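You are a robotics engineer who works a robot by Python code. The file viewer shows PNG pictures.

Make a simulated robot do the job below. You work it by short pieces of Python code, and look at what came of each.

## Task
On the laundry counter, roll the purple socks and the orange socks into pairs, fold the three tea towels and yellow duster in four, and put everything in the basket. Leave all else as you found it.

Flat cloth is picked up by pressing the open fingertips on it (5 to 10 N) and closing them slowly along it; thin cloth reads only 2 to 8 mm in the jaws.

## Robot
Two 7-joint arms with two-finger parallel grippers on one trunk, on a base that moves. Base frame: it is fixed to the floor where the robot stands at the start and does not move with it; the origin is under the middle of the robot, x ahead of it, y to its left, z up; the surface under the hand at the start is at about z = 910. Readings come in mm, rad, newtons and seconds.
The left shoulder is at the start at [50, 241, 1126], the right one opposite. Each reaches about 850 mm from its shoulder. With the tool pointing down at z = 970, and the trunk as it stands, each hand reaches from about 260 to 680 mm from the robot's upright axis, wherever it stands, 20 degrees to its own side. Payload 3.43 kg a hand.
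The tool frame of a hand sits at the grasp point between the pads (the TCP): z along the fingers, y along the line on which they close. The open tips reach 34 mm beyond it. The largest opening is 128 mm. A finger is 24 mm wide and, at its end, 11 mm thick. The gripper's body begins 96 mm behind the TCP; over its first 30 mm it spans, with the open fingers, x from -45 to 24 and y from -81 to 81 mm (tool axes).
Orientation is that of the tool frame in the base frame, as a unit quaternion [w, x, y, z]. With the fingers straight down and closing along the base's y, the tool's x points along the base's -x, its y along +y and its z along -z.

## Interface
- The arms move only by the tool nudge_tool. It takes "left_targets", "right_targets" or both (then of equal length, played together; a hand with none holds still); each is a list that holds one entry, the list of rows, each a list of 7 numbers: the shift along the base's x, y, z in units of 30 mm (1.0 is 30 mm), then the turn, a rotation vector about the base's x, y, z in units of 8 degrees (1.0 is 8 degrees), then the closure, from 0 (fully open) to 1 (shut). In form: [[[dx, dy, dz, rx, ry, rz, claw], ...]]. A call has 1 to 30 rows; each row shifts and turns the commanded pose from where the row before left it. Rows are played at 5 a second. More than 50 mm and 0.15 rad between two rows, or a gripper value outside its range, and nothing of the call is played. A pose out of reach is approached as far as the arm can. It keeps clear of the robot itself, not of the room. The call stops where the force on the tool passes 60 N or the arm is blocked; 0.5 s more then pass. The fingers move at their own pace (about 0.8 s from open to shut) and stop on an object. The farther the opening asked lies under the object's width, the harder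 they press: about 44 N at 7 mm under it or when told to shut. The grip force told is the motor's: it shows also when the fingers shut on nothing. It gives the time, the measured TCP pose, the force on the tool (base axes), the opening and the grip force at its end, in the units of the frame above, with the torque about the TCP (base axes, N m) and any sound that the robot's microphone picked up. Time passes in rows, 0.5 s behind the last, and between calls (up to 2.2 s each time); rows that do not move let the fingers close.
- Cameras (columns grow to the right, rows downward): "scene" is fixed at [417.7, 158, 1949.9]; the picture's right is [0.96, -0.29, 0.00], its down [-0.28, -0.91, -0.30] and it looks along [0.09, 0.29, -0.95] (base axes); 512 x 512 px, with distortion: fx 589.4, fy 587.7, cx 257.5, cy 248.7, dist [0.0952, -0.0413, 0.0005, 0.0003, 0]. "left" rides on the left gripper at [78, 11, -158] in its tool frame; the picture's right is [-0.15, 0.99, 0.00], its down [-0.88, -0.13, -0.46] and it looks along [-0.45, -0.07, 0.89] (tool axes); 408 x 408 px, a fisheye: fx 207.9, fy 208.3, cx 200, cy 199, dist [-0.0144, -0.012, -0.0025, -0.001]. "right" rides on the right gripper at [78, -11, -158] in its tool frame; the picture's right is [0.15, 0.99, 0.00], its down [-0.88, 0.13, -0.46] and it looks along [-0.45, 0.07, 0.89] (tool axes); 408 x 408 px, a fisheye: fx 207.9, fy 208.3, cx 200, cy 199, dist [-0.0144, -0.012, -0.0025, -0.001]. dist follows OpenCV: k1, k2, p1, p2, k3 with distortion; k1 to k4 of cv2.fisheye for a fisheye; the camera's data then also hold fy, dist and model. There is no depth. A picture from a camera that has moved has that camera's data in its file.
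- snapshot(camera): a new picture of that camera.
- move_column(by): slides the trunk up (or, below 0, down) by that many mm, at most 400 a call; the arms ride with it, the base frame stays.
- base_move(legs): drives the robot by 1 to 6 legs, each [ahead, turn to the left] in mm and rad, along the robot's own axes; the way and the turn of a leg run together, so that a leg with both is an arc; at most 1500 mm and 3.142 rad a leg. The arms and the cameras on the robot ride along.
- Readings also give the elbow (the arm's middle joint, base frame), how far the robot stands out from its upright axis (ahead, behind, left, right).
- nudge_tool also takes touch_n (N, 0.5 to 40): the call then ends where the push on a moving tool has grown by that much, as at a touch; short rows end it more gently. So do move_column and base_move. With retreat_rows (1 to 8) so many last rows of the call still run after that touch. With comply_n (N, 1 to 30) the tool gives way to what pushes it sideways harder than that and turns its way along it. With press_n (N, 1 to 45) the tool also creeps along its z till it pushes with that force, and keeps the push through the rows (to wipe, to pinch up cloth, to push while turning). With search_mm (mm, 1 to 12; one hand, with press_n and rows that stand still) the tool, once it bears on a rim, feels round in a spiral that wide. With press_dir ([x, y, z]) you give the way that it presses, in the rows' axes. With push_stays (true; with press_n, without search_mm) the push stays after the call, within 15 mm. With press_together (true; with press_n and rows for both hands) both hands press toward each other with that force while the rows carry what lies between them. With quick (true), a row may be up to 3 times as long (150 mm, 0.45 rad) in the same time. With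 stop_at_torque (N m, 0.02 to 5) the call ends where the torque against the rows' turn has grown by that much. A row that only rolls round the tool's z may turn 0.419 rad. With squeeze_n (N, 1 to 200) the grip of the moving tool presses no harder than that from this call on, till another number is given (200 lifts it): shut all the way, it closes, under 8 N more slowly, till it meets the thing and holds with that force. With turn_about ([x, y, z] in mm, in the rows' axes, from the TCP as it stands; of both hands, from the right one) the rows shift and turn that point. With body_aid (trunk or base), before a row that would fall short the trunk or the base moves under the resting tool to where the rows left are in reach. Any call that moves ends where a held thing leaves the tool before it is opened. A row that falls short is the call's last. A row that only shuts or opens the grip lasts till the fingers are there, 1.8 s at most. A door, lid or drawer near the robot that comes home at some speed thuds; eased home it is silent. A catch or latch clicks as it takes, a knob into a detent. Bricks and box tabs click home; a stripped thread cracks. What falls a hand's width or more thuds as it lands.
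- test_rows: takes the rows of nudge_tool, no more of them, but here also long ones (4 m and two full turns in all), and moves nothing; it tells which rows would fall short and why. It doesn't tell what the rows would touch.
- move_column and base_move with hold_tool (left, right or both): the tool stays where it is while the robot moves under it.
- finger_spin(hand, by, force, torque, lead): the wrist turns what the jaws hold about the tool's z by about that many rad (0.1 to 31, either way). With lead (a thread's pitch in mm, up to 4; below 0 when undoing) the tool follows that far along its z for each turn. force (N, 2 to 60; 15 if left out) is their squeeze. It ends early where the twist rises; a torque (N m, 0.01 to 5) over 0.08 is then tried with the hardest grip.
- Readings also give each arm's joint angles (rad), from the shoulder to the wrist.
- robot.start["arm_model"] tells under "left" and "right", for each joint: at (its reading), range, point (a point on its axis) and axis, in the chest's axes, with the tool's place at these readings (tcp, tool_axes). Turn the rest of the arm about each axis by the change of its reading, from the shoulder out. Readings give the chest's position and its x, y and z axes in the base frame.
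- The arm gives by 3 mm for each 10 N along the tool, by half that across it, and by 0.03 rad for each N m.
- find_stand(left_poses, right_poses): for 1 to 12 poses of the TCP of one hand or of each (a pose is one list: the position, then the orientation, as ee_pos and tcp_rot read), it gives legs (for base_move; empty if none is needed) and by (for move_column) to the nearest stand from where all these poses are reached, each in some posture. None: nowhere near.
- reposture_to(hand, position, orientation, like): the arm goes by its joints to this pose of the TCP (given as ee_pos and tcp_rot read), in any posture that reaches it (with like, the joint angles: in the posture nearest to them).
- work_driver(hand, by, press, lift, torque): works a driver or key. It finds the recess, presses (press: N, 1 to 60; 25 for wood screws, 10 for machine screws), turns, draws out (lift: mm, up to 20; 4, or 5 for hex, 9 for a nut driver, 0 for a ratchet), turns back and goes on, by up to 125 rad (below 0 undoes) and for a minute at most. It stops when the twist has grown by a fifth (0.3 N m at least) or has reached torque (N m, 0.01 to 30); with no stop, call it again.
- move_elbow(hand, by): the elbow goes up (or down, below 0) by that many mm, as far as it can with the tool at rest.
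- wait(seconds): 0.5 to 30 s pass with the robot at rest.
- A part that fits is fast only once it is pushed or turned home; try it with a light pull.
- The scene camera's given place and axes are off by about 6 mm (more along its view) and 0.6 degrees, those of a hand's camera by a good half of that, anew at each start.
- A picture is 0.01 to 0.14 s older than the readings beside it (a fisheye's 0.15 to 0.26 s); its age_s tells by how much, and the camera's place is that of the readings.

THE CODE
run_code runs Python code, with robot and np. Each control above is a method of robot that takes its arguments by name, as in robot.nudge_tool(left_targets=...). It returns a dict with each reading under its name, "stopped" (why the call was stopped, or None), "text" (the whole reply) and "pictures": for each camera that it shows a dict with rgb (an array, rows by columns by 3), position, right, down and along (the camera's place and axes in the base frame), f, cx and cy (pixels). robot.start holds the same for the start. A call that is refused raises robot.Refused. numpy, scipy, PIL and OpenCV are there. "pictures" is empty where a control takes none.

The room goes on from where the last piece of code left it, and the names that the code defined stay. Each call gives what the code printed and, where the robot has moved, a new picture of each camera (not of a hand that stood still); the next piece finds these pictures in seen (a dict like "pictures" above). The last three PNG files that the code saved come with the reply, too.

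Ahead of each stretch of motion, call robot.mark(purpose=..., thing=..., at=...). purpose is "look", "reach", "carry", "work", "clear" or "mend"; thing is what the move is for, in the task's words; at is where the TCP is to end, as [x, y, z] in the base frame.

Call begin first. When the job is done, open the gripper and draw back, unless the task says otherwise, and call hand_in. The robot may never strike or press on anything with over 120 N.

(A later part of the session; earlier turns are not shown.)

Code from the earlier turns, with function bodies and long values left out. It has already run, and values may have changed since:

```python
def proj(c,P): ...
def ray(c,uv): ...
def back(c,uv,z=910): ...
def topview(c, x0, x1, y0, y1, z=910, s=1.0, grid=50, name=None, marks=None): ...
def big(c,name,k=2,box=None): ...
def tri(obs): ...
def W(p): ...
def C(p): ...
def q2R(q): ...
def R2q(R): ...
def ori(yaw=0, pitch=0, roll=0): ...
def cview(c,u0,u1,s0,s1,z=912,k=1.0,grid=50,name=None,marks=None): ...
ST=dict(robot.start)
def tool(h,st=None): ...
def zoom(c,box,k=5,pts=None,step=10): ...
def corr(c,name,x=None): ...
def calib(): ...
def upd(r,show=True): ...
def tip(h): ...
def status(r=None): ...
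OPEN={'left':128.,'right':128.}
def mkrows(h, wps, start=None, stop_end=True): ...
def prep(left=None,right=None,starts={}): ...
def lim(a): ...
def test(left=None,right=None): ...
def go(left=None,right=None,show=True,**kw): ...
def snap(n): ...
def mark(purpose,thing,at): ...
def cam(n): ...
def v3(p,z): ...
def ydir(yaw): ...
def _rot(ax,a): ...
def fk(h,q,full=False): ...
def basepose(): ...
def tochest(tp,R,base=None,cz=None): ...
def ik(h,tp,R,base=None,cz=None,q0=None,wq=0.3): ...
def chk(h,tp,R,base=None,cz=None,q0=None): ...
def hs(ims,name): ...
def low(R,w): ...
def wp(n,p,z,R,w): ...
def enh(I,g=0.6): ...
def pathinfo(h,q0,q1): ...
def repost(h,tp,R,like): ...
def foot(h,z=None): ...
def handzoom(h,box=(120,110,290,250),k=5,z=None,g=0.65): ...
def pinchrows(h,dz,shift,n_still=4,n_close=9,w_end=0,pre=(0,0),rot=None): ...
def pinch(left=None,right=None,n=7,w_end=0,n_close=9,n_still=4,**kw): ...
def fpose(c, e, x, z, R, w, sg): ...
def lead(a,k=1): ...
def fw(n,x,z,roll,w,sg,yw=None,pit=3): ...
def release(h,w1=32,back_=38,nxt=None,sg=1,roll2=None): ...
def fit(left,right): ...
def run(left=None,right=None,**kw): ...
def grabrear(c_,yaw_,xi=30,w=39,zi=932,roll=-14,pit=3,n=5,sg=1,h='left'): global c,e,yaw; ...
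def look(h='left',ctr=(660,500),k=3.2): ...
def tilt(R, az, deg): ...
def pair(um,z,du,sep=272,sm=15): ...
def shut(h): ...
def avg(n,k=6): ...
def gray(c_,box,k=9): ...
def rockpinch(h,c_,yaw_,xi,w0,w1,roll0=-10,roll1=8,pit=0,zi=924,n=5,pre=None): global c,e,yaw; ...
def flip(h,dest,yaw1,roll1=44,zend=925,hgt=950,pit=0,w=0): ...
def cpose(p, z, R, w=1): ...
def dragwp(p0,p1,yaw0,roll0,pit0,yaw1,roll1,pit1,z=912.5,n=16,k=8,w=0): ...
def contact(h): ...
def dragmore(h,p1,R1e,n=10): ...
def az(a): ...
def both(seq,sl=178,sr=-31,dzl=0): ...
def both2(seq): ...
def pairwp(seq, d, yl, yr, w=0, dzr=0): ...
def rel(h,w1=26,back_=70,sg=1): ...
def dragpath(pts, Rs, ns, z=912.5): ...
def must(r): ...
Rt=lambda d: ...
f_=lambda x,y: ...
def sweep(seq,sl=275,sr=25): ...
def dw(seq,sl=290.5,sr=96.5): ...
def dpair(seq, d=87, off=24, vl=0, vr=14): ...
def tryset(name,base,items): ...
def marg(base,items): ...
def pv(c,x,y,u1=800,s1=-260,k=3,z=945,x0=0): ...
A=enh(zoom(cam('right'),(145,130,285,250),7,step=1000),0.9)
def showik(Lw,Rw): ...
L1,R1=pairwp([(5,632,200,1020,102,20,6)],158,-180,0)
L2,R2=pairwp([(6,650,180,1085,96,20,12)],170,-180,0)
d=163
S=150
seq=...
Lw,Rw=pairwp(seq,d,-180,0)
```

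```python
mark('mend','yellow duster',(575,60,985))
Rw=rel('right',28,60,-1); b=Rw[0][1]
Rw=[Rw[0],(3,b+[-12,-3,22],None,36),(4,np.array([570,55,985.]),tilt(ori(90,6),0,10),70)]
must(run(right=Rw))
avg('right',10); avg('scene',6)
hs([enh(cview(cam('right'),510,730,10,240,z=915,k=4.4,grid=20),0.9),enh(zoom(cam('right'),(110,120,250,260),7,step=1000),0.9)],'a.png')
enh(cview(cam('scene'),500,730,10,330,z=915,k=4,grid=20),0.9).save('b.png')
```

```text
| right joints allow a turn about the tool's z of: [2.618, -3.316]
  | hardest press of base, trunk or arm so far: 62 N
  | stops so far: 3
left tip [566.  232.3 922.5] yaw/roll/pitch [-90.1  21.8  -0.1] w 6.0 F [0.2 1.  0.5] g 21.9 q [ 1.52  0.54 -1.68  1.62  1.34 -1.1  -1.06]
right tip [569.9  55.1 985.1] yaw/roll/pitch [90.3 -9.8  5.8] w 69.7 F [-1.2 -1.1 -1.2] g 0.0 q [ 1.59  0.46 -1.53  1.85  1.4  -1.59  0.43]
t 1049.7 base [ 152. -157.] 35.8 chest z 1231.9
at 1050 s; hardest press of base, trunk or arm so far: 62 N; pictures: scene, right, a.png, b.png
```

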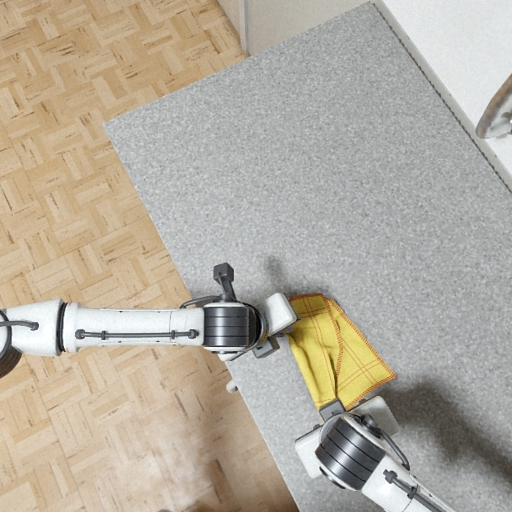

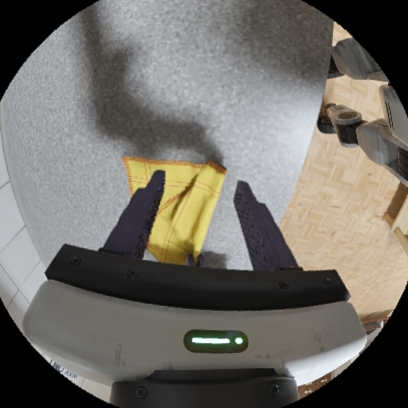

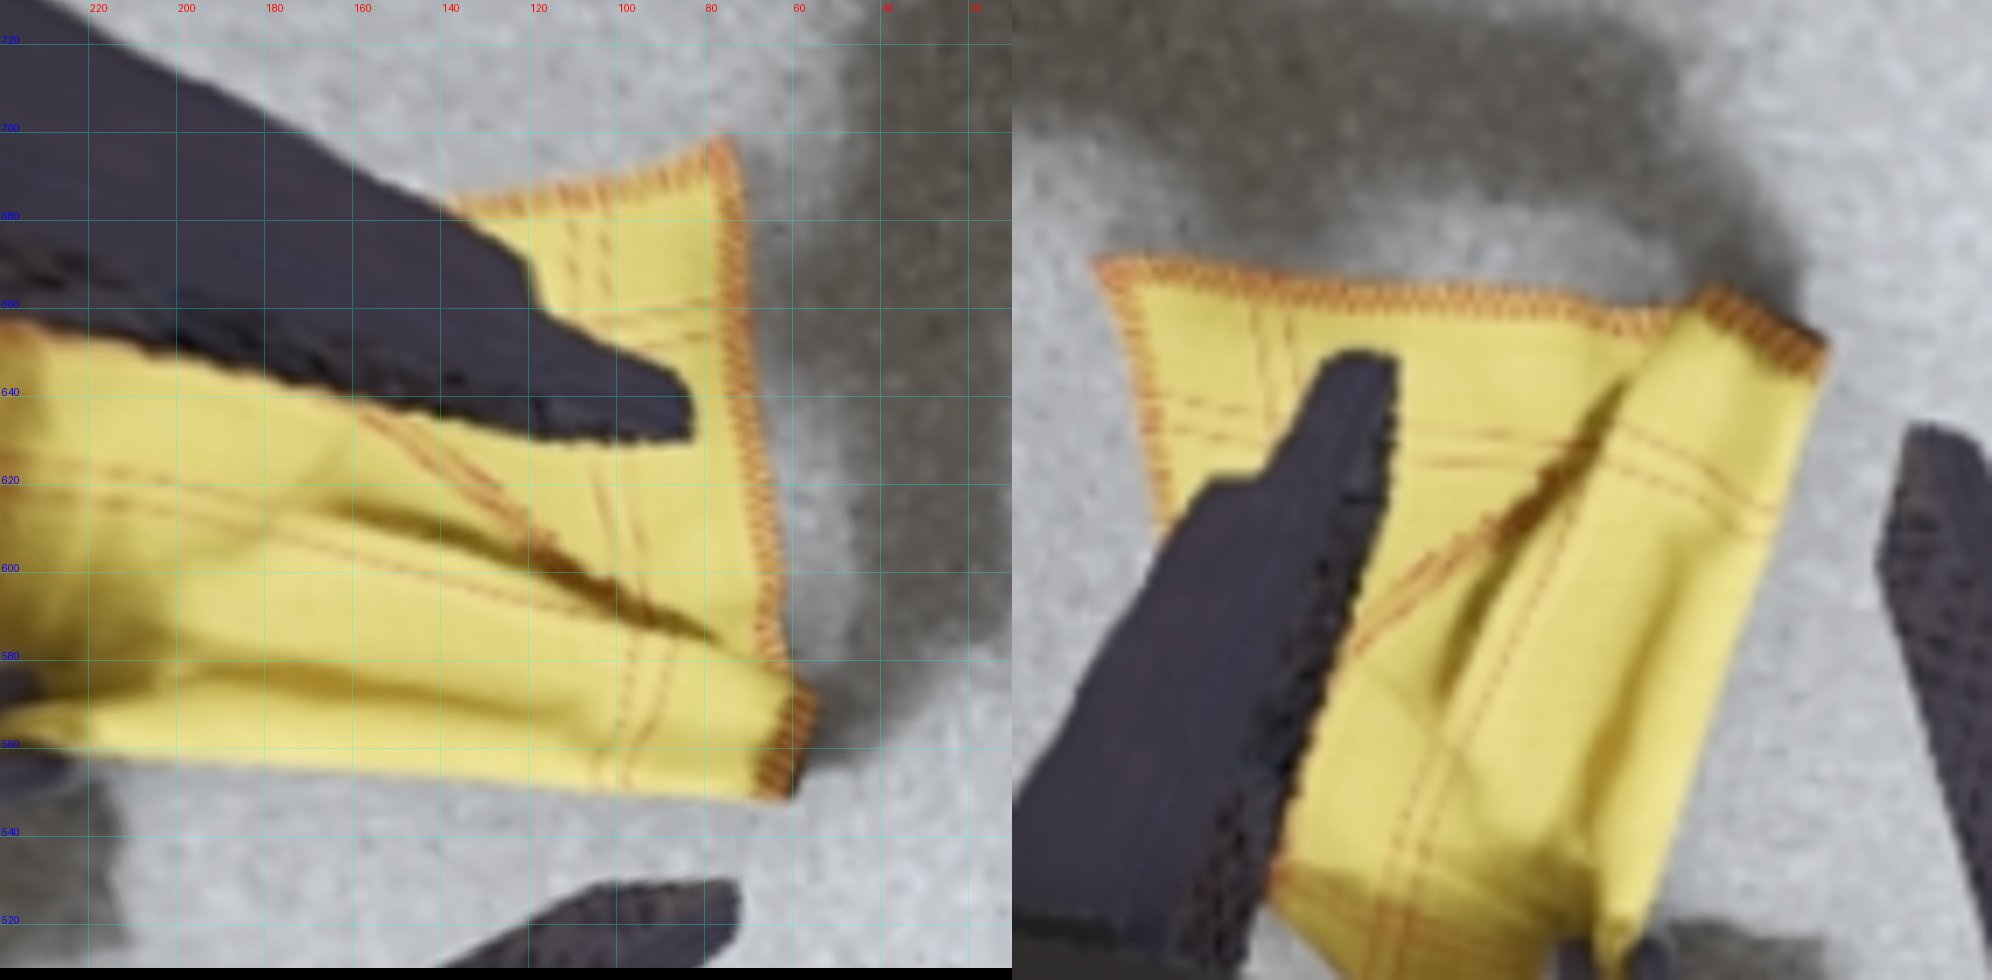

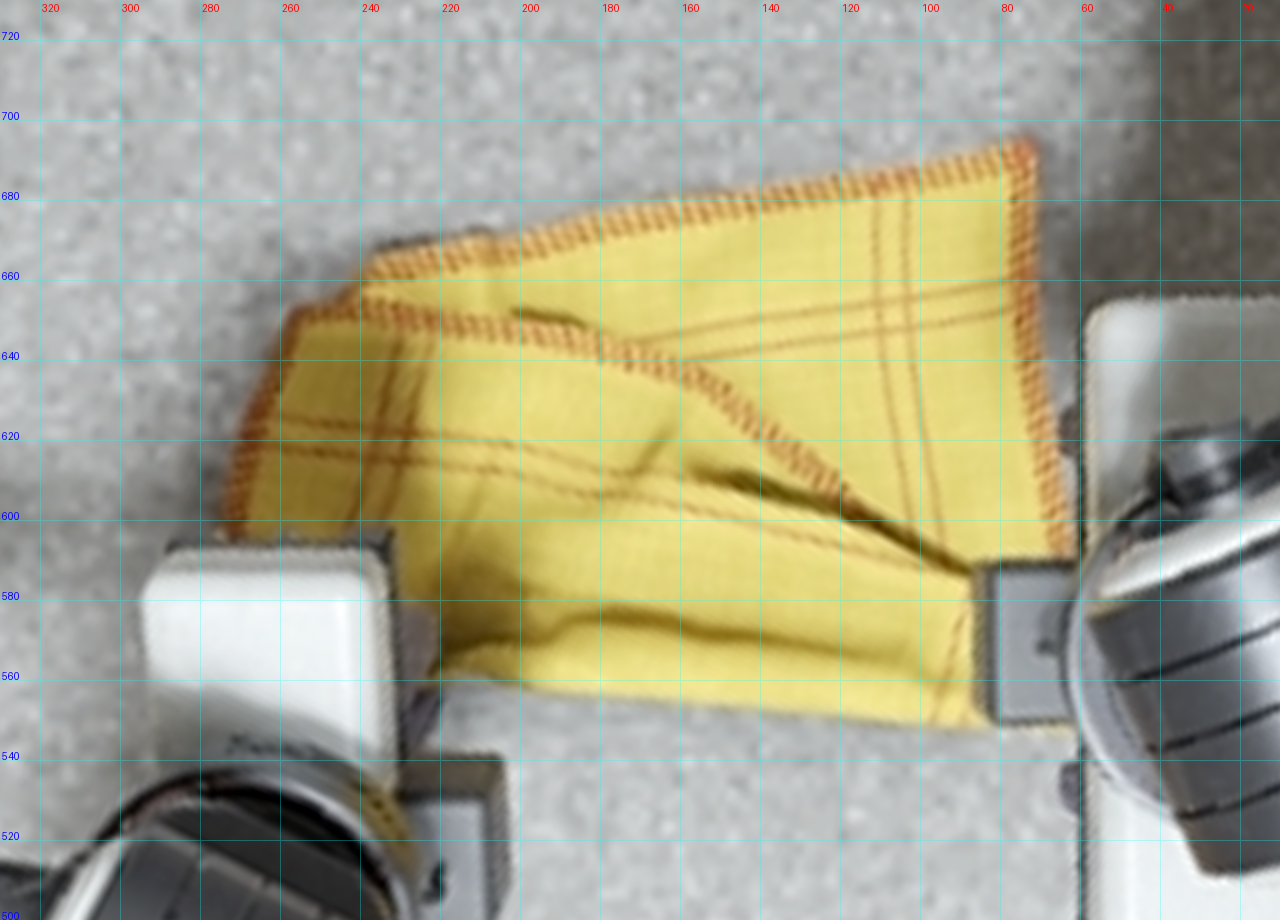

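```python
Rc=ori(187)
chk('right',(679,98,914),Rc)
for hd in (22,28):
    b=(152,-157,hd)
    for h,p_,R_ in [('right',(510,0,1135),ori(143)),('left',(510,215,1135),ori(-90)),('right',(720,0,935),tilt(ori(143),0,12)),('left',(720,215,935),tilt(ori(-90),0,15)),('left',(530,125,914),ori(-34))]:
        chk(h,p_,R_,base=b)
mark('mend','yellow duster',(679,98,914))
must(run(right=[(8,np.array([640,70,985.]),ori(150),40),(5,np.array([679,98,950.]),Rc,34)]))
avg('right',10)
hs([enh(cview(cam('right'),620,730,40,170,z=913,k=7,grid=20,marks=C(foot('right',912))),0.9),enh(zoom(cam('right'),(130,110,290,250),6,step=1000),0.9)],'a.png')
```

```text
right [679  98 914] base None q [ 1.47  0.26 -1.56  1.06  1.5  -1.51 -1.84] err 0.0
right [ 510    0 1135] base (152, -157, 22) q [ 1.77  0.15 -1.25  1.58  1.78 -1.92 -0.61] err 0.0
left [ 510  215 1135] base (152, -157, 22) q [ 1.93  0.71 -1.53  1.59  1.86 -1.84 -1.03] err 0.0
right [720   0 935] base (152, -157, 22) q [ 1.55  0.22 -1.66  1.22  1.38 -1.45 -1.08] err 0.0
left [720 215 935] base (152, -157, 22) q [ 1.53  0.33 -1.62  0.97  1.5  -1.25 -1.3 ] err 0.0
left [530 125 914] base (152, -157, 22) q [ 1.57  0.55 -1.73  1.73  1.55 -1.42  0.2 ] err 0.0
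right [ 510    0 1135] base (152, -157, 28) q [ 1.76  0.27 -1.24  1.68  1.81 -1.92 -0.52] err 0.0
left [ 510  215 1135] base (152, -157, 28) q [ 1.91  0.55 -1.52  1.47  1.84 -1.82 -1.1 ] err 0.0
right [720   0 935] base (152, -157, 28) q [ 1.56  0.39 -1.66  1.38  1.37 -1.46 -1.  ] err 0.0
left [720 215 935] base (152, -157, 28) q [ 1.51  0.1  -1.58  0.73  1.51 -1.25 -1.43] err 0.0
left [530 125 914] base (152, -157, 28) q [ 1.56  0.4  -1.71  1.61  1.56 -1.43  0.13] err 0.0
  | right joints allow a turn about the tool's z of: [4.712, -1.047]
  | hardest press of base, trunk or arm so far: 62 N
  | stops so far: 3
left tip [566.1 232.1 922.5] yaw/roll/pitch [-90.1  21.8  -0.1] w 6.0 F [-0.3  0.4  0.1] g 21.8 q [ 1.52  0.54 -1.68  1.61  1.33 -1.1  -1.06]
right tip [679.2  98.1 950.8] yaw/roll/pitch [-1.733e+02 -4.000e-01  1.000e-01] w 33.8 F [-1.3  0.9  0. ] g 0.0 q [ 1.52  0.28 -1.52  1.08  1.52 -1.57 -1.83]
t 1053.8 base [ 152. -157.] 35.8 chest z 1232.3
at 1054 s; hardest press of base, trunk or arm so far: 62 N; pictures: scene, right, a.png
```

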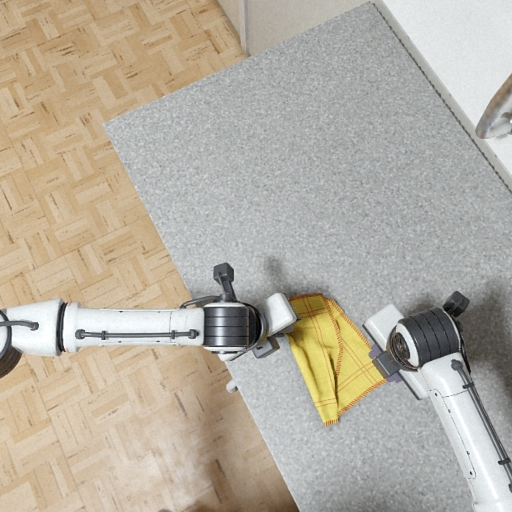

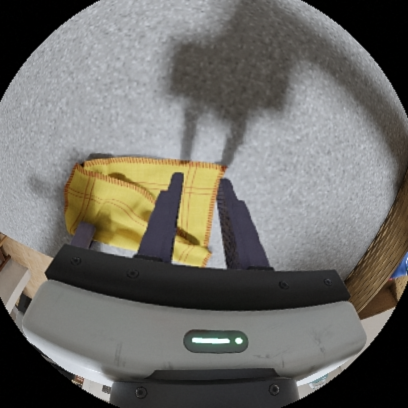

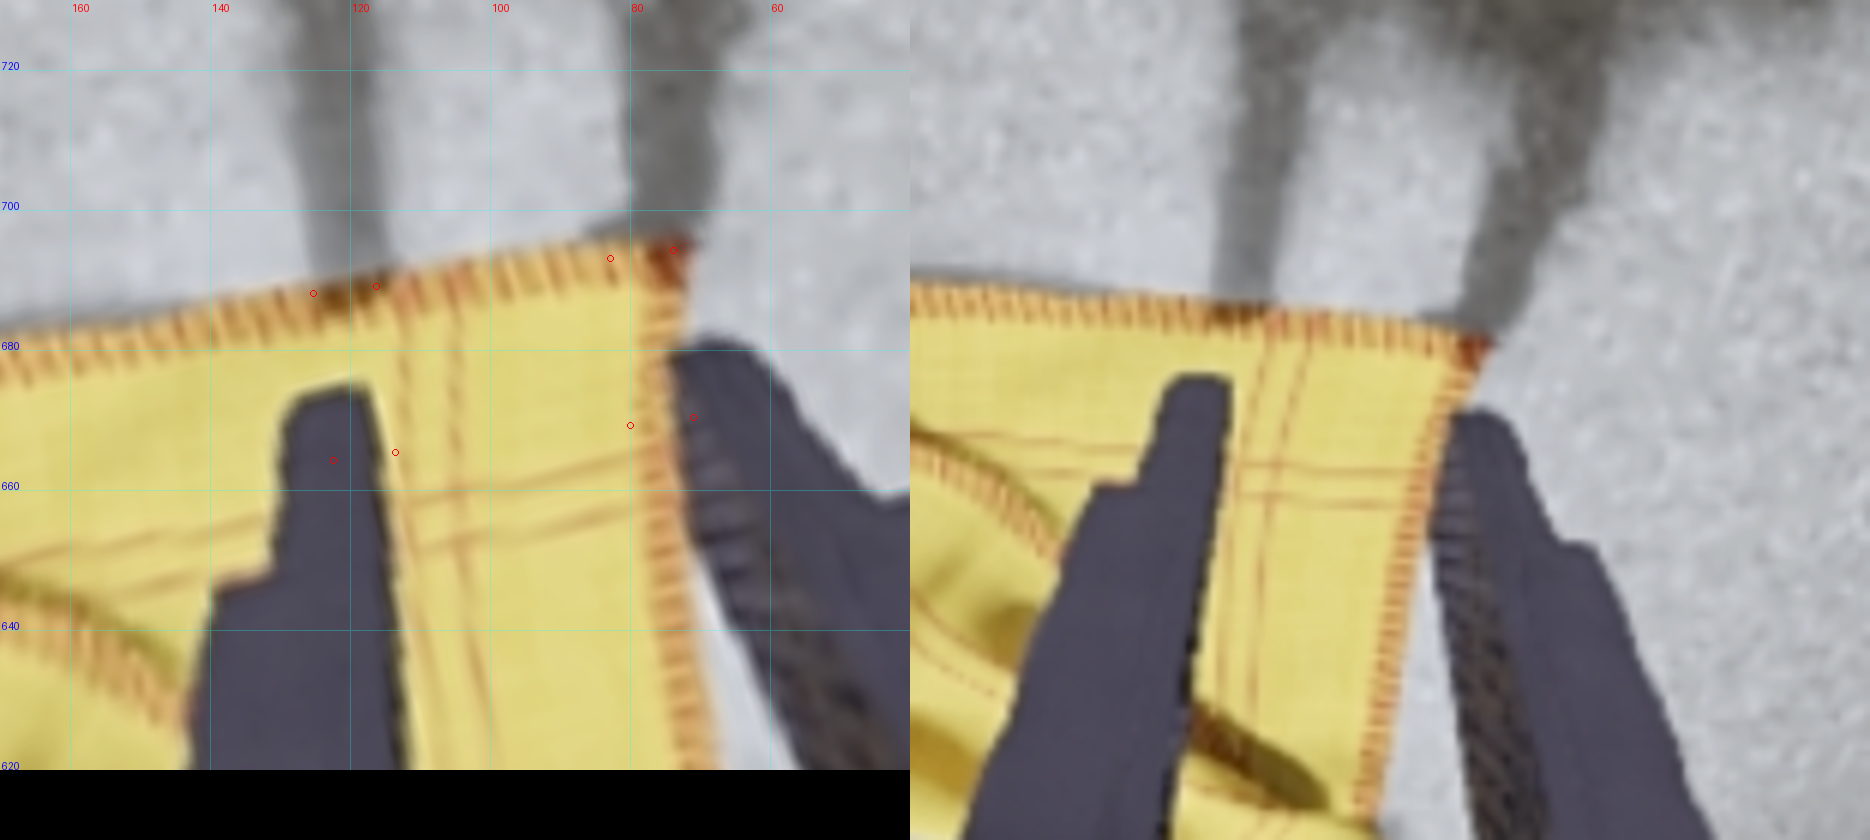

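```python
must(run(right=[(4,np.array([677,98,921.]),Rc,34)],show=False))
r=pinch(right=(-8,(-1,10)),n=7,n_still=3,n_close=8)
tr=tip('right')
Lw=[(3,np.array([568,231,940.]),tilt(ori(-90),0,18),0),(6,np.array([560,215,1030.]),tilt(ori(-85),0,10),0),(8,np.array([525,190,1150.]),tilt(ori(-80),0,8),0)]
Rw=[(3,np.array([tr[0]-3,tr[1],935.]),Rc,0),(6,np.array([640,70,1030.]),ori(170),0),(8,np.array([555,22,1150.]),tilt(ori(150),0,8),0)]
showik(Lw,Rw); print([np.linalg.norm(a[1]-b[1]) for a,b in zip(Lw,Rw)])
must(run(left=Lw,right=Rw))
robot.wait(seconds=0.6)
avg('right',8); avg('left',8); avg('scene',6)
hs([enh(zoom(cam('left'),(130,110,270,250),7,step=1000),0.9),enh(zoom(cam('right'),(130,110,270,250),7,step=1000),0.9)],'a.png')
enh(zoom(cam('scene'),(220,300,400,480),5,step=1000),0.9).save('b.png')
```

```text
| right joints allow a turn about the tool's z of: [4.887, -1.047]
  | hardest press of base, trunk or arm so far: 62 N
  | stops so far: 3
left tip [565.8 231.7 922.9] yaw/roll/pitch [-90.1  21.8  -0.1] w 6.0 F [-0.   0.5 -0.3] g 22.1 q [ 1.52  0.54 -1.68  1.61  1.33 -1.1  -1.06]
right tip [676.  106.9 911.5] yaw/roll/pitch [-173.2    0.4   -0.2] w 2.9 F [-0.8 -0.7  7.1] g 8.1 q [ 1.48  0.22 -1.57  1.01  1.5  -1.51 -1.85]
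t 1058.2 base [ 152. -157.] 35.8 chest z 1232.3
[568. 231. 940.] q2 0.49 q4 1.55 e 0.0 | [673. 107. 935.] q2 0.24 q4 1.05 e 0.0
[ 560.  215. 1030.] q2 0.39 q4 1.42 e 0.0 | [ 640.   70. 1030.] q2 0.37 q4 1.34 e 0.0
[ 525.  190. 1150.] q2 0.37 q4 1.42 e 0.0 | [ 555.   22. 1150.] q2 0.42 q4 1.70 e 0.0
[np.float64(162.62620666361175), np.float64(165.60495161679194), np.float64(170.6575518399347)]
  | left joints allow a turn about the tool's z of: [2.094, -4.363]
  | right joints allow a turn about the tool's z of: [4.189, -2.269]
  | hardest press of base, trunk or arm so far: 62 N
  | stops so far: 3
left tip [ 524.6  189.9 1149.4] yaw/roll/pitch [-80.1   8.2   1.4] w 6.0 F [-0.8 -0.5  0. ] g 22.3 q [ 1.93  0.37 -1.49  1.42  1.81 -1.7  -0.93]
right tip [ 555.1   23.  1146.4] yaw/roll/pitch [150.4  -4.   -6.7] w 2.6 F [-0.   1.  -1.2] g 8.4 q [ 2.02  0.43 -1.53  1.7   1.88 -1.78 -0.7 ]
t 1062.1 base [ 152. -157.] 35.8 chest z 1230.8
at 1063 s; hardest press of base, trunk or arm so far: 62 N; pictures: scene, right, left, a.png, b.png
```

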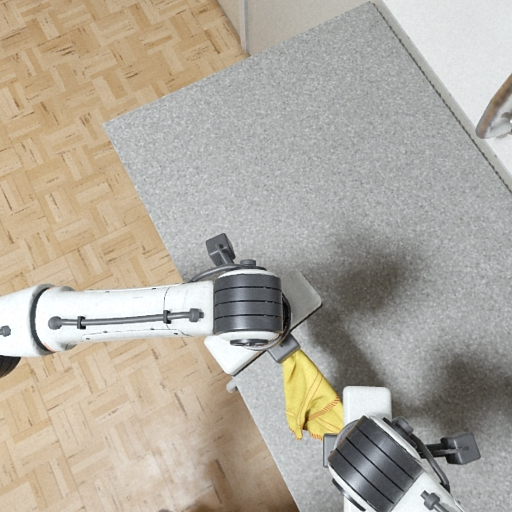

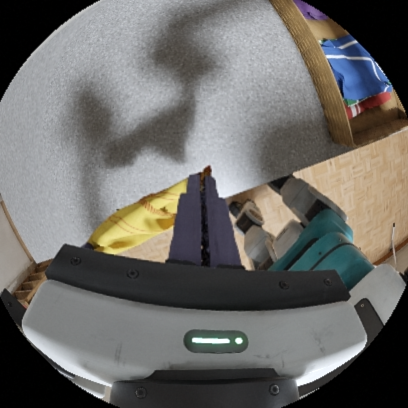

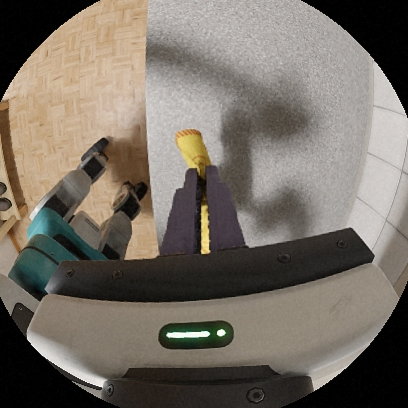

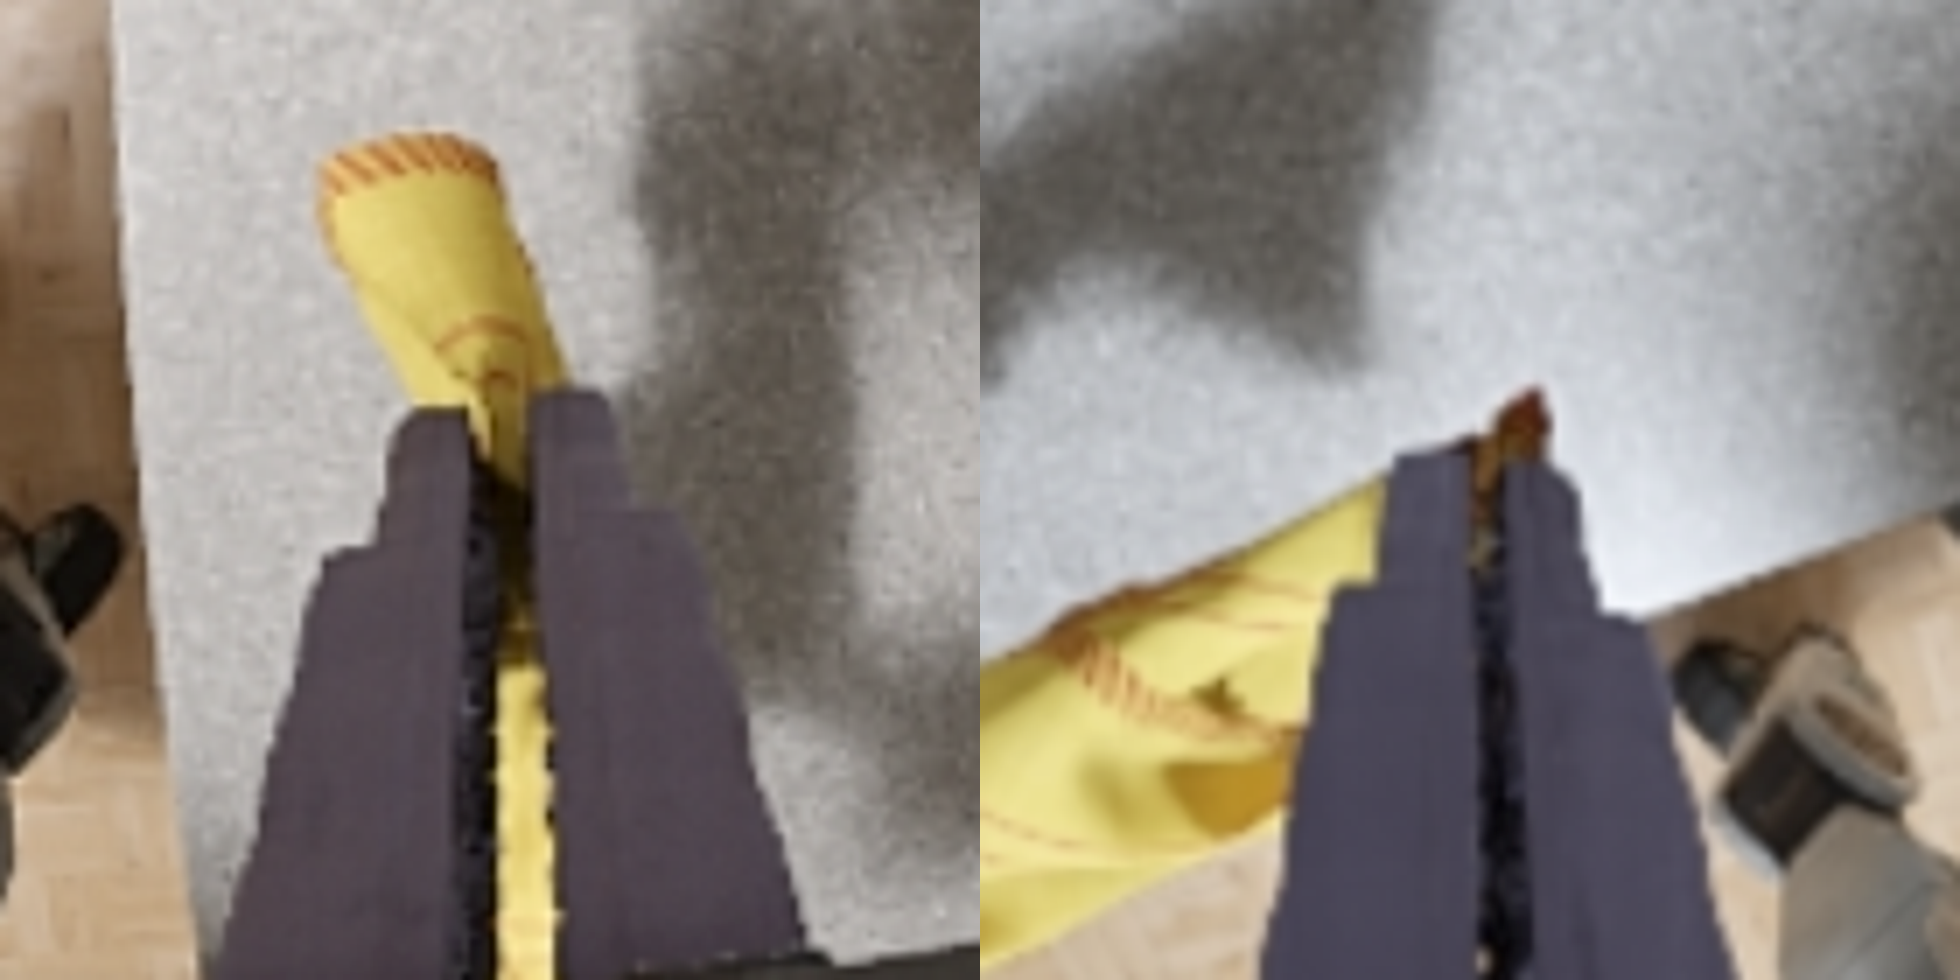

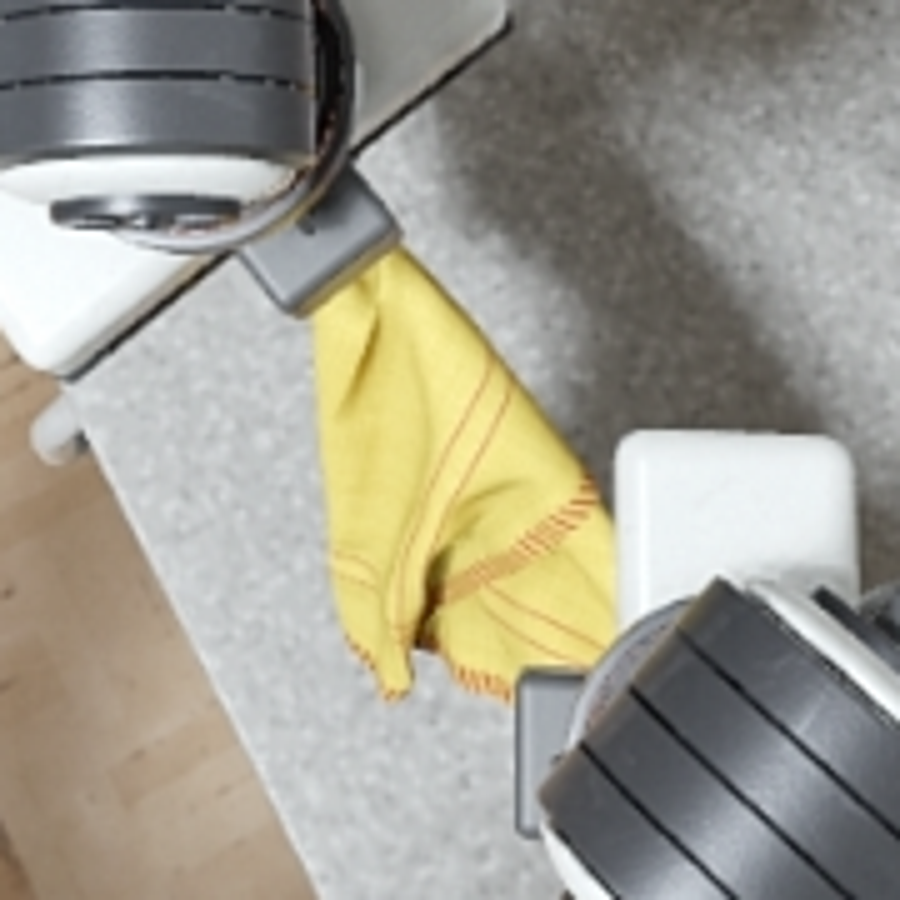

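```python
print(ST['trunk travel left (down, up)'])
OPEN['left']=6
Lw=[(3,np.array([526,185,1150.]),None,40),(3,np.array([535,235,1160.]),tilt(ori(-82,10),0,6),60),(8,np.array([575,250,1045.]),ori(-90,40),70)]
Rw=[(3,np.array([555,24,1155.]),None,0),(3,np.array([560,28,1200.]),tilt(ori(148),10,12),0),(8,np.array([585,40,1262.]),tilt(ori(135),20,20),0)]
chk('right',Rw[-1][1],Rw[-1][2]); chk('left',Lw[-1][1],Lw[-1][2])
must(run(left=Lw,right=Rw))
robot.wait(seconds=1.5)
avg('right',6); avg('left',8); avg('scene',6)
hs([enh(zoom(cam('left'),(120,120,290,270),6,step=1000),0.9),enh(zoom(cam('right'),(130,110,270,260),6,step=1000),0.9)],'a.png')
```

```text
[-401.0, 0.0]
right [ 585.   40. 1262.] base None q [ 2.23  0.37 -1.49  1.53  1.83 -1.86 -0.55] err 0.0
left [ 575.  250. 1045.] base None q [ 1.59  0.04 -1.29  0.13  1.93 -1.92 -1.96] err 17.2
left hand would fall short: row 12, 13 (row 12: the arm is stretched; short by 14.0 mm and 0.035 rad; no clear posture reaches the last pose from here; it does with the base 100.0 mm ahead and 0.0 to the left; it does with the tool turned by [0.419, -0.209, 0.227] rad about the base axes; with body_aid the robot looks for a place from which the rows are in reach)
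Traceback (most recent call last):
  File "code306", line 6, in <module>
    must(run(left=Lw,right=Rw))
    ~~~~^^^^^^^^^^^^^^^^^^^^^^^
  File "code139", line 2, in must
    if r is None: raise RuntimeError('refused by dry run')
                  ^^^^^^^^^^^^^^^^^^^^^^^^^^^^^^^^^^^^^^^^
RuntimeError: refused by dry run
at 1063 s; hardest press of base, trunk or arm so far: 62 N; pictures: scene
```

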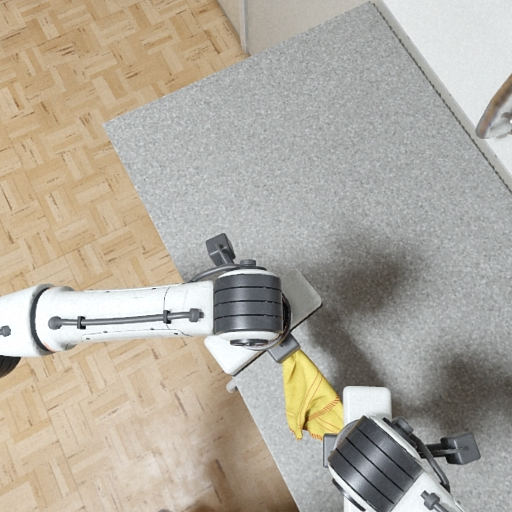

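```python
for tp,R_ in [((495,175,1045),ori(-55,38)),((480,160,1045),ori(-48,40)),((500,190,1045),ori(-60,35))]: chk('left',tp,R_)
Lw=[(3,np.array([526,185,1150.]),None,40),(3,np.array([525,225,1160.]),tilt(ori(-78,10),0,6),60),(8,np.array([495,175,1045.]),ori(-55,38),70)]
OPEN['left']=6
must(run(left=Lw,right=Rw))
robot.wait(seconds=1.5)
avg('right',6); avg('left',8); avg('scene',6)
hs([enh(zoom(cam('left'),(120,120,290,270),6,step=1000),0.9),enh(zoom(cam('right'),(130,110,270,260),6,step=1000),0.9)],'a.png')
```

```text
left [ 495  175 1045] base None q [ 1.54  0.83 -1.44  1.74  2.   -1.17 -0.75] err 0.0
left [ 480  160 1045] base None q [ 1.55  0.93 -1.48  1.92  1.93 -1.03 -0.55] err 0.0
left [ 500  190 1045] base None q [ 1.55  0.76 -1.43  1.61  2.02 -1.29 -0.86] err 0.0
  | left joints allow a turn about the tool's z of: [2.269, -4.189]
  | right joints allow a turn about the tool's z of: [4.014, -2.443]
  | hardest press of base, trunk or arm so far: 62 N
  | stops so far: 3
left tip [ 495.6  174.8 1044.8] yaw/roll/pitch [-55.   -0.4  38. ] w 70.5 F [-1.2  1.5 -2. ] g 0.1 q [ 1.51  0.82 -1.4   1.72  1.98 -1.2  -0.74]
right tip [ 584.5   40.1 1262.1] yaw/roll/pitch [136.6 -18.4  -9.1] w 2.6 F [-0.3 -1.  -1.8] g 7.4 q [ 2.3   0.38 -1.58  1.54  1.88 -1.8  -0.57]
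t 1066.6 base [ 152. -157.] 35.8 chest z 1230.0
at 1070 s; hardest press of base, trunk or arm so far: 62 N; pictures: scene, right, left, a.png
```

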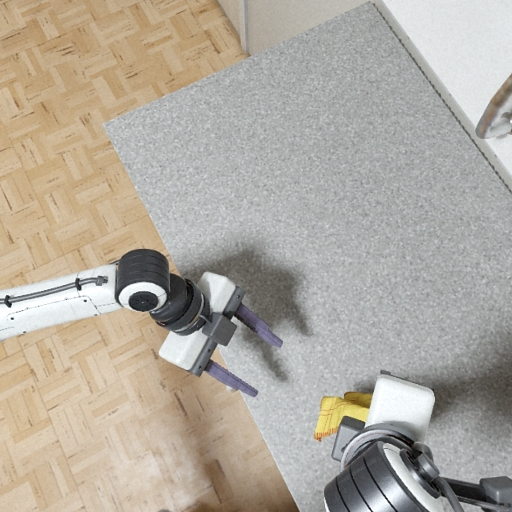

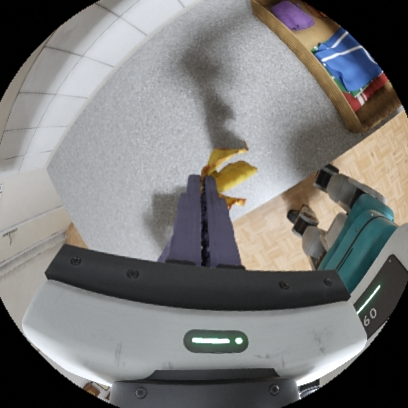

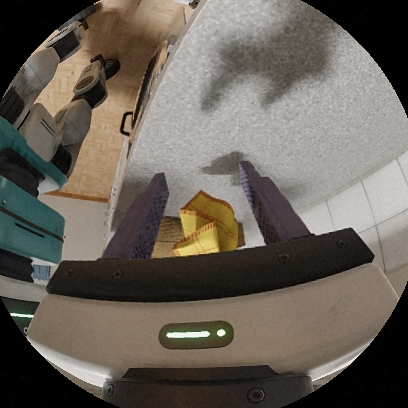

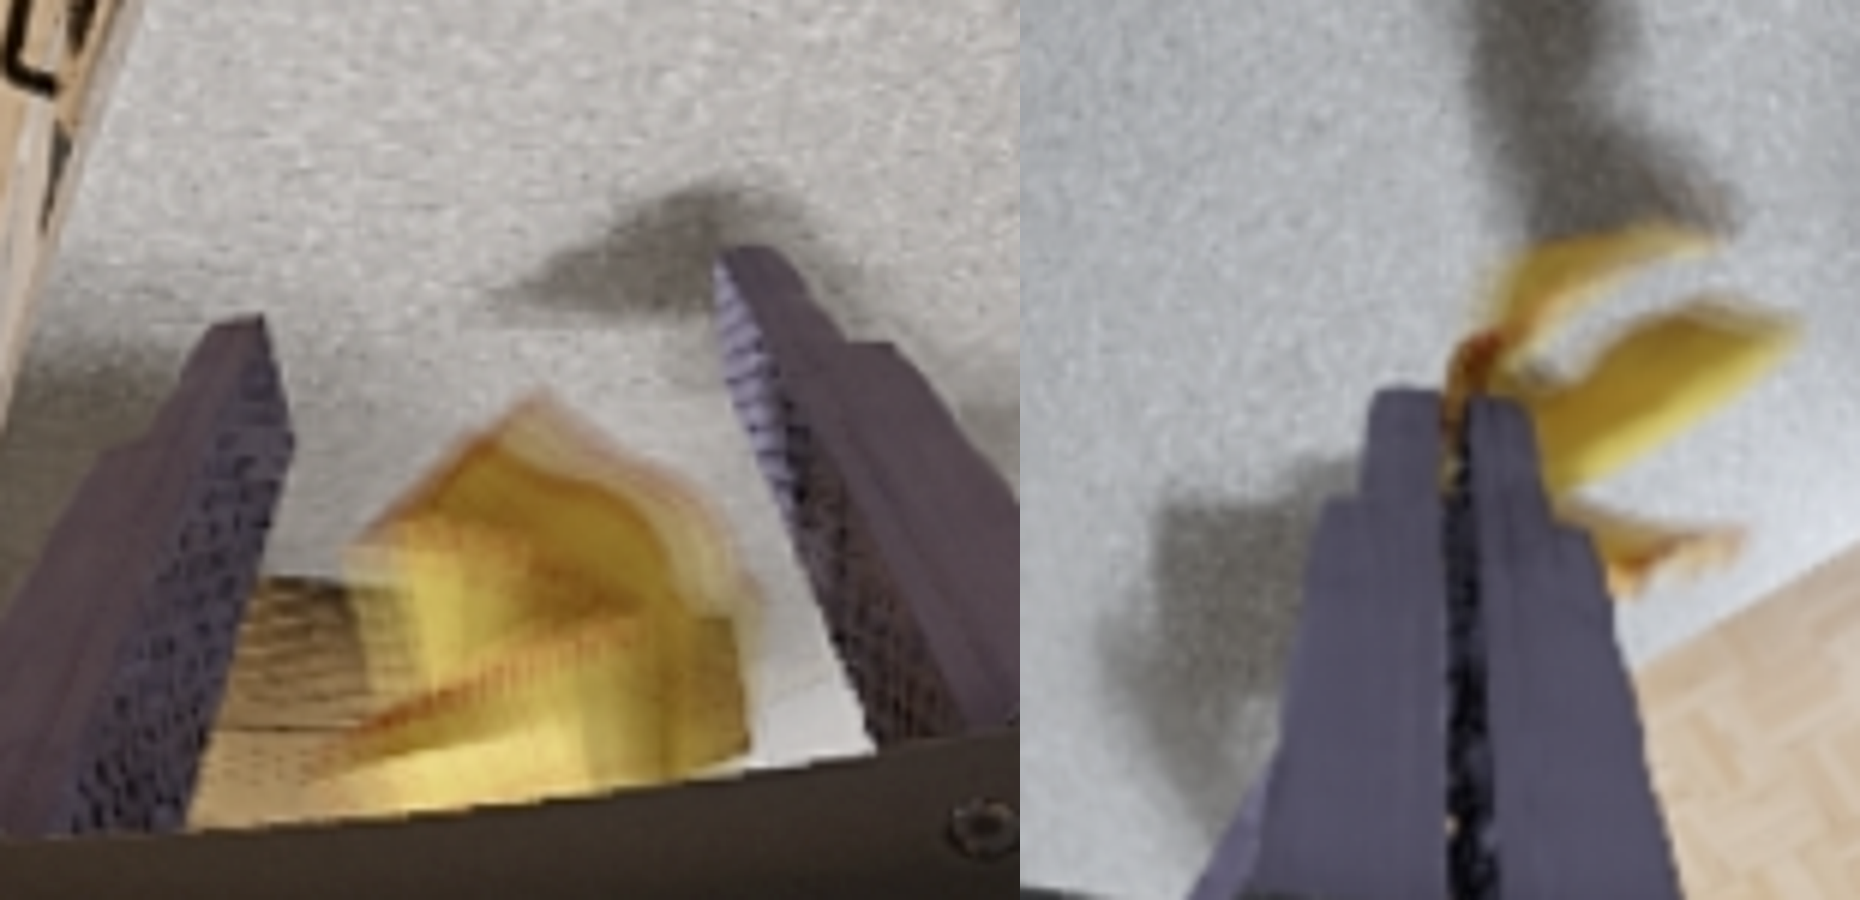

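```python
robot.wait(seconds=4)
avg('right',3); avg('left',3); avg('scene',3)
hs([enh(zoom(cam('left'),(155,170,265,270),9,step=10),0.9),enh(zoom(cam('right'),(170,130,270,230),9,step=10),0.9)],'a.png')
enh(zoom(cam('scene'),(295,375,395,460),10,step=10),0.9).save('b.png')
```

```text
at 1077 s; hardest press of base, trunk or arm so far: 62 N; pictures: scene, a.png, b.png
```

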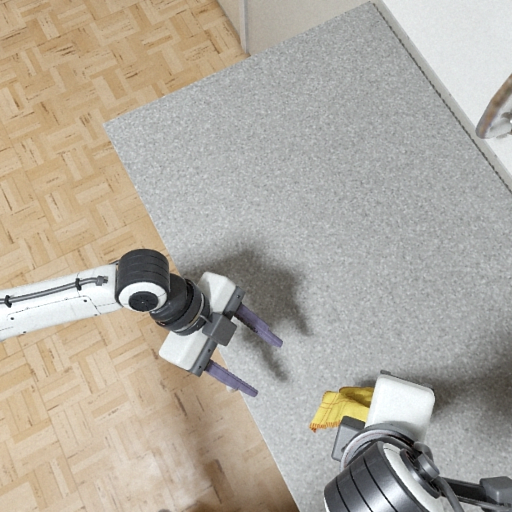

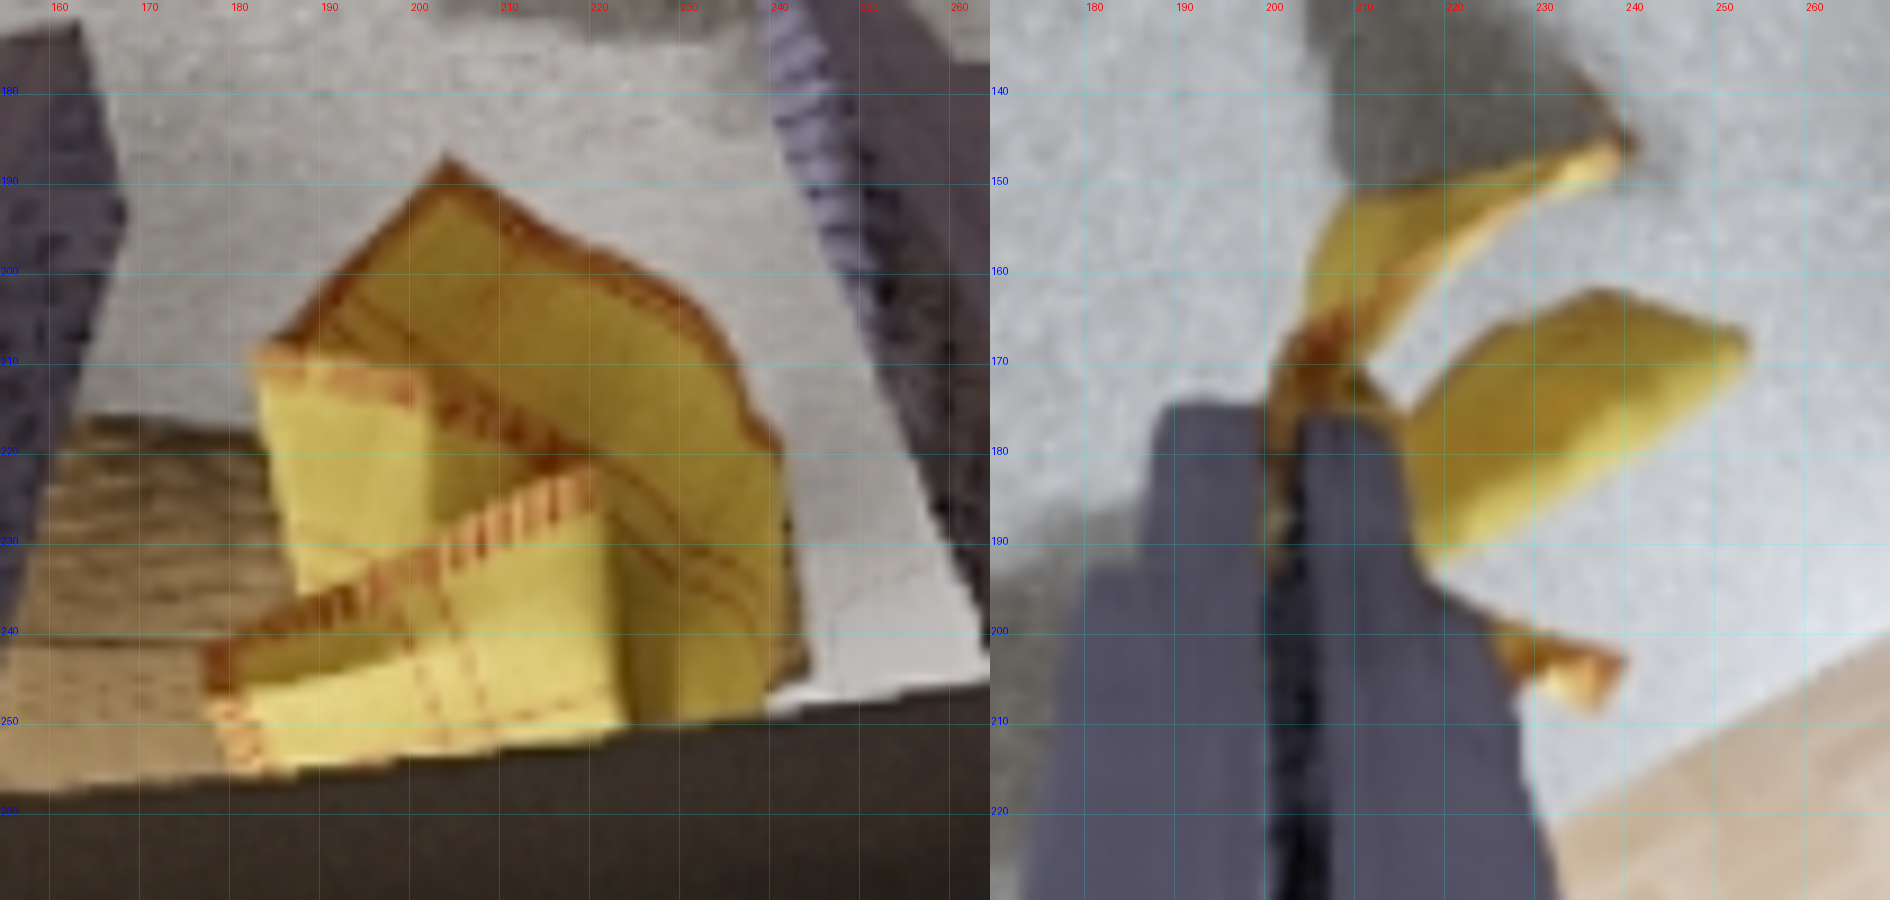

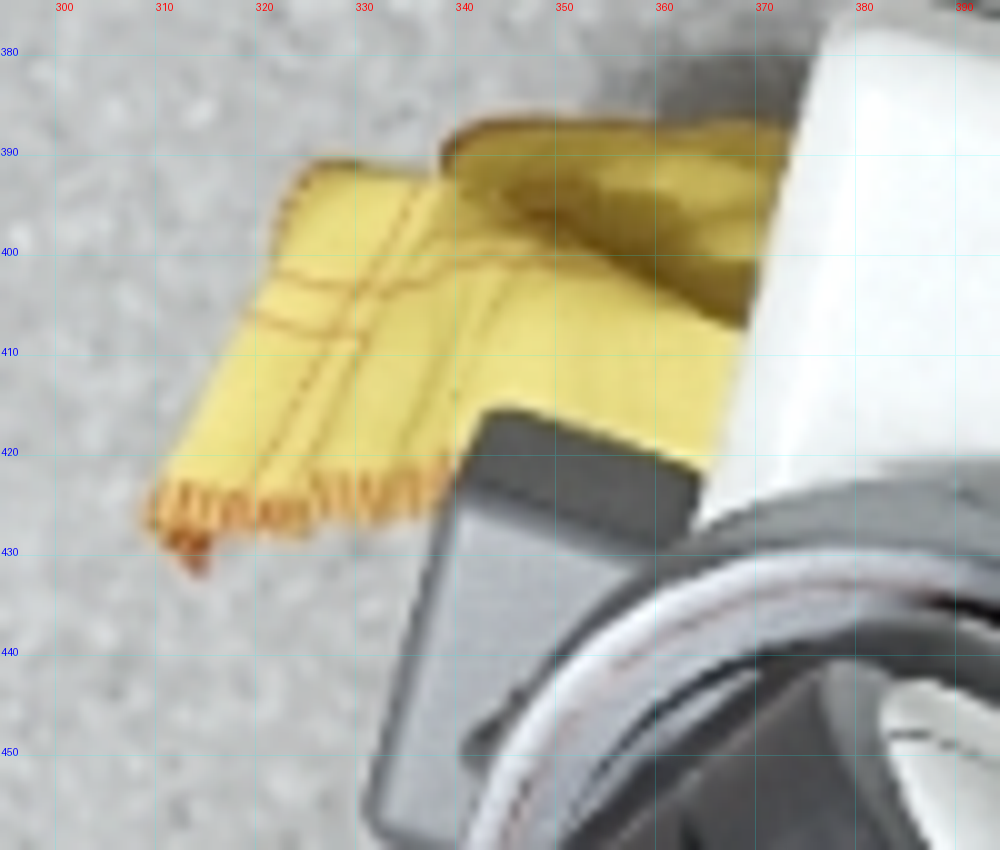

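```python
cl,cr,cs=cam('left'),cam('right'),cam('scene')
def T(*a):
    X,e=tri(list(a)); return np.round(C(X),1),e
print('corner',T((cl,(177.3,241.5)),(cr,(240,202.7))),T((cl,(177.3,241.5)),(cs,(314,432))))
print('edge bend',T((cl,(178,247)),(cr,(237,208))),T((cl,(178,247)),(cs,(308,426.5))))
print('fold1',T((cl,(221,221.5)),(cs,(324.5,391))))
print('cross',T((cl,(205,250)),(cs,(331,406))))
print('fold2',T((cl,(182.5,208.5)),(cr,(253.5,167.5))))
print('bottom',T((cl,(204.5,186.5)),(cr,(237,161.5))))
print('ycorner',T((cl,(244,244)),(cr,(234,137))),T((cl,(241,219)),(cr,(210,151))))
print(C(cl['position']),tip('right'))
```

```text
corner (array([ 516. ,   59.2, 1076.9]), array([0.6, 0.6])) (array([ 514. ,   59.8, 1077.2]), array([1.1, 1.1]))
edge bend (array([ 512.6,   67.3, 1086.8]), array([0., 0.])) (array([ 509.7,   70.2, 1087.5]), array([1.5, 1.5]))
fold1 (array([ 558.4,  102.9, 1058.7]), array([3.1, 3.1]))
cross (array([ 548.6,   78.3, 1092.4]), array([1., 1.]))
fold2 (array([ 552.4,    8.6, 1001.8]), array([2.3, 2.3]))
bottom (array([583.5,  37.9, 966.7]), array([0.9, 0.9]))
ycorner (array([ 642.9,   17.4, 1067.6]), array([21.9, 21.9])) (array([ 633. ,   63.9, 1034.7]), array([0., 0.]))
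[ 406.08742552  320.48145499 1146.42445282] [ 584.54106583   40.14596895 1262.14741283]
at 1077 s; hardest press of base, trunk or arm so far: 62 N; pictures: none, as the robot has not moved
```

```python
for tp,R_ in [((660,60,1205),tilt(ori(70),-25,18)),((660,40,1205),tilt(ori(62),-30,18)),((650,40,1205),tilt(ori(55),-35,18))]: chk('right',tp,R_)
for tp,R_ in [((540,165,1065),ori(-25,45)),((650,125,1015),ori(-25,45)),((650,125,1015),ori(-25,55)),((650,110,1015),ori(-35,55)),((560,170,1060),ori(-35,55)),((650,110,1015),ori(-35,65))]: chk('left',tp,R_)
```

```text
right [ 660   60 1205] base None q [ 2.18  0.16 -1.8   1.11  1.86 -1.85  0.26] err 0.0
right [ 660   40 1205] base None q [ 2.2   0.21 -1.82  1.17  1.89 -1.86  0.4 ] err 0.0
right [ 650   40 1205] base None q [ 2.21  0.18 -1.84  1.16  1.92 -1.88  0.53] err 0.0
left [ 540  165 1065] base None q [ 1.48  0.86 -1.37  2.    1.5  -0.93  0.1 ] err 0.0
left [ 650  125 1015] base None q [ 1.41  0.48 -1.43  1.63  1.36 -0.86  0.1 ] err 0.0
left [ 650  125 1015] base None q [ 1.23  0.56 -1.31  1.72  1.24 -0.72  0.07] err 0.0
left [ 650  110 1015] base None q [ 1.34  0.54 -1.44  1.6   1.63 -0.65 -0.32] err 0.0
left [ 560  170 1060] base None q [ 1.39  0.88 -1.39  1.85  1.82 -0.73 -0.43] err 0.0
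left [ 650  110 1015] base None q [ 1.22  0.6  -1.41  1.62  1.76 -0.47 -0.53] err 0.0
at 1077 s; hardest press of base, trunk or arm so far: 62 N; pictures: none, as the robot has not moved
```

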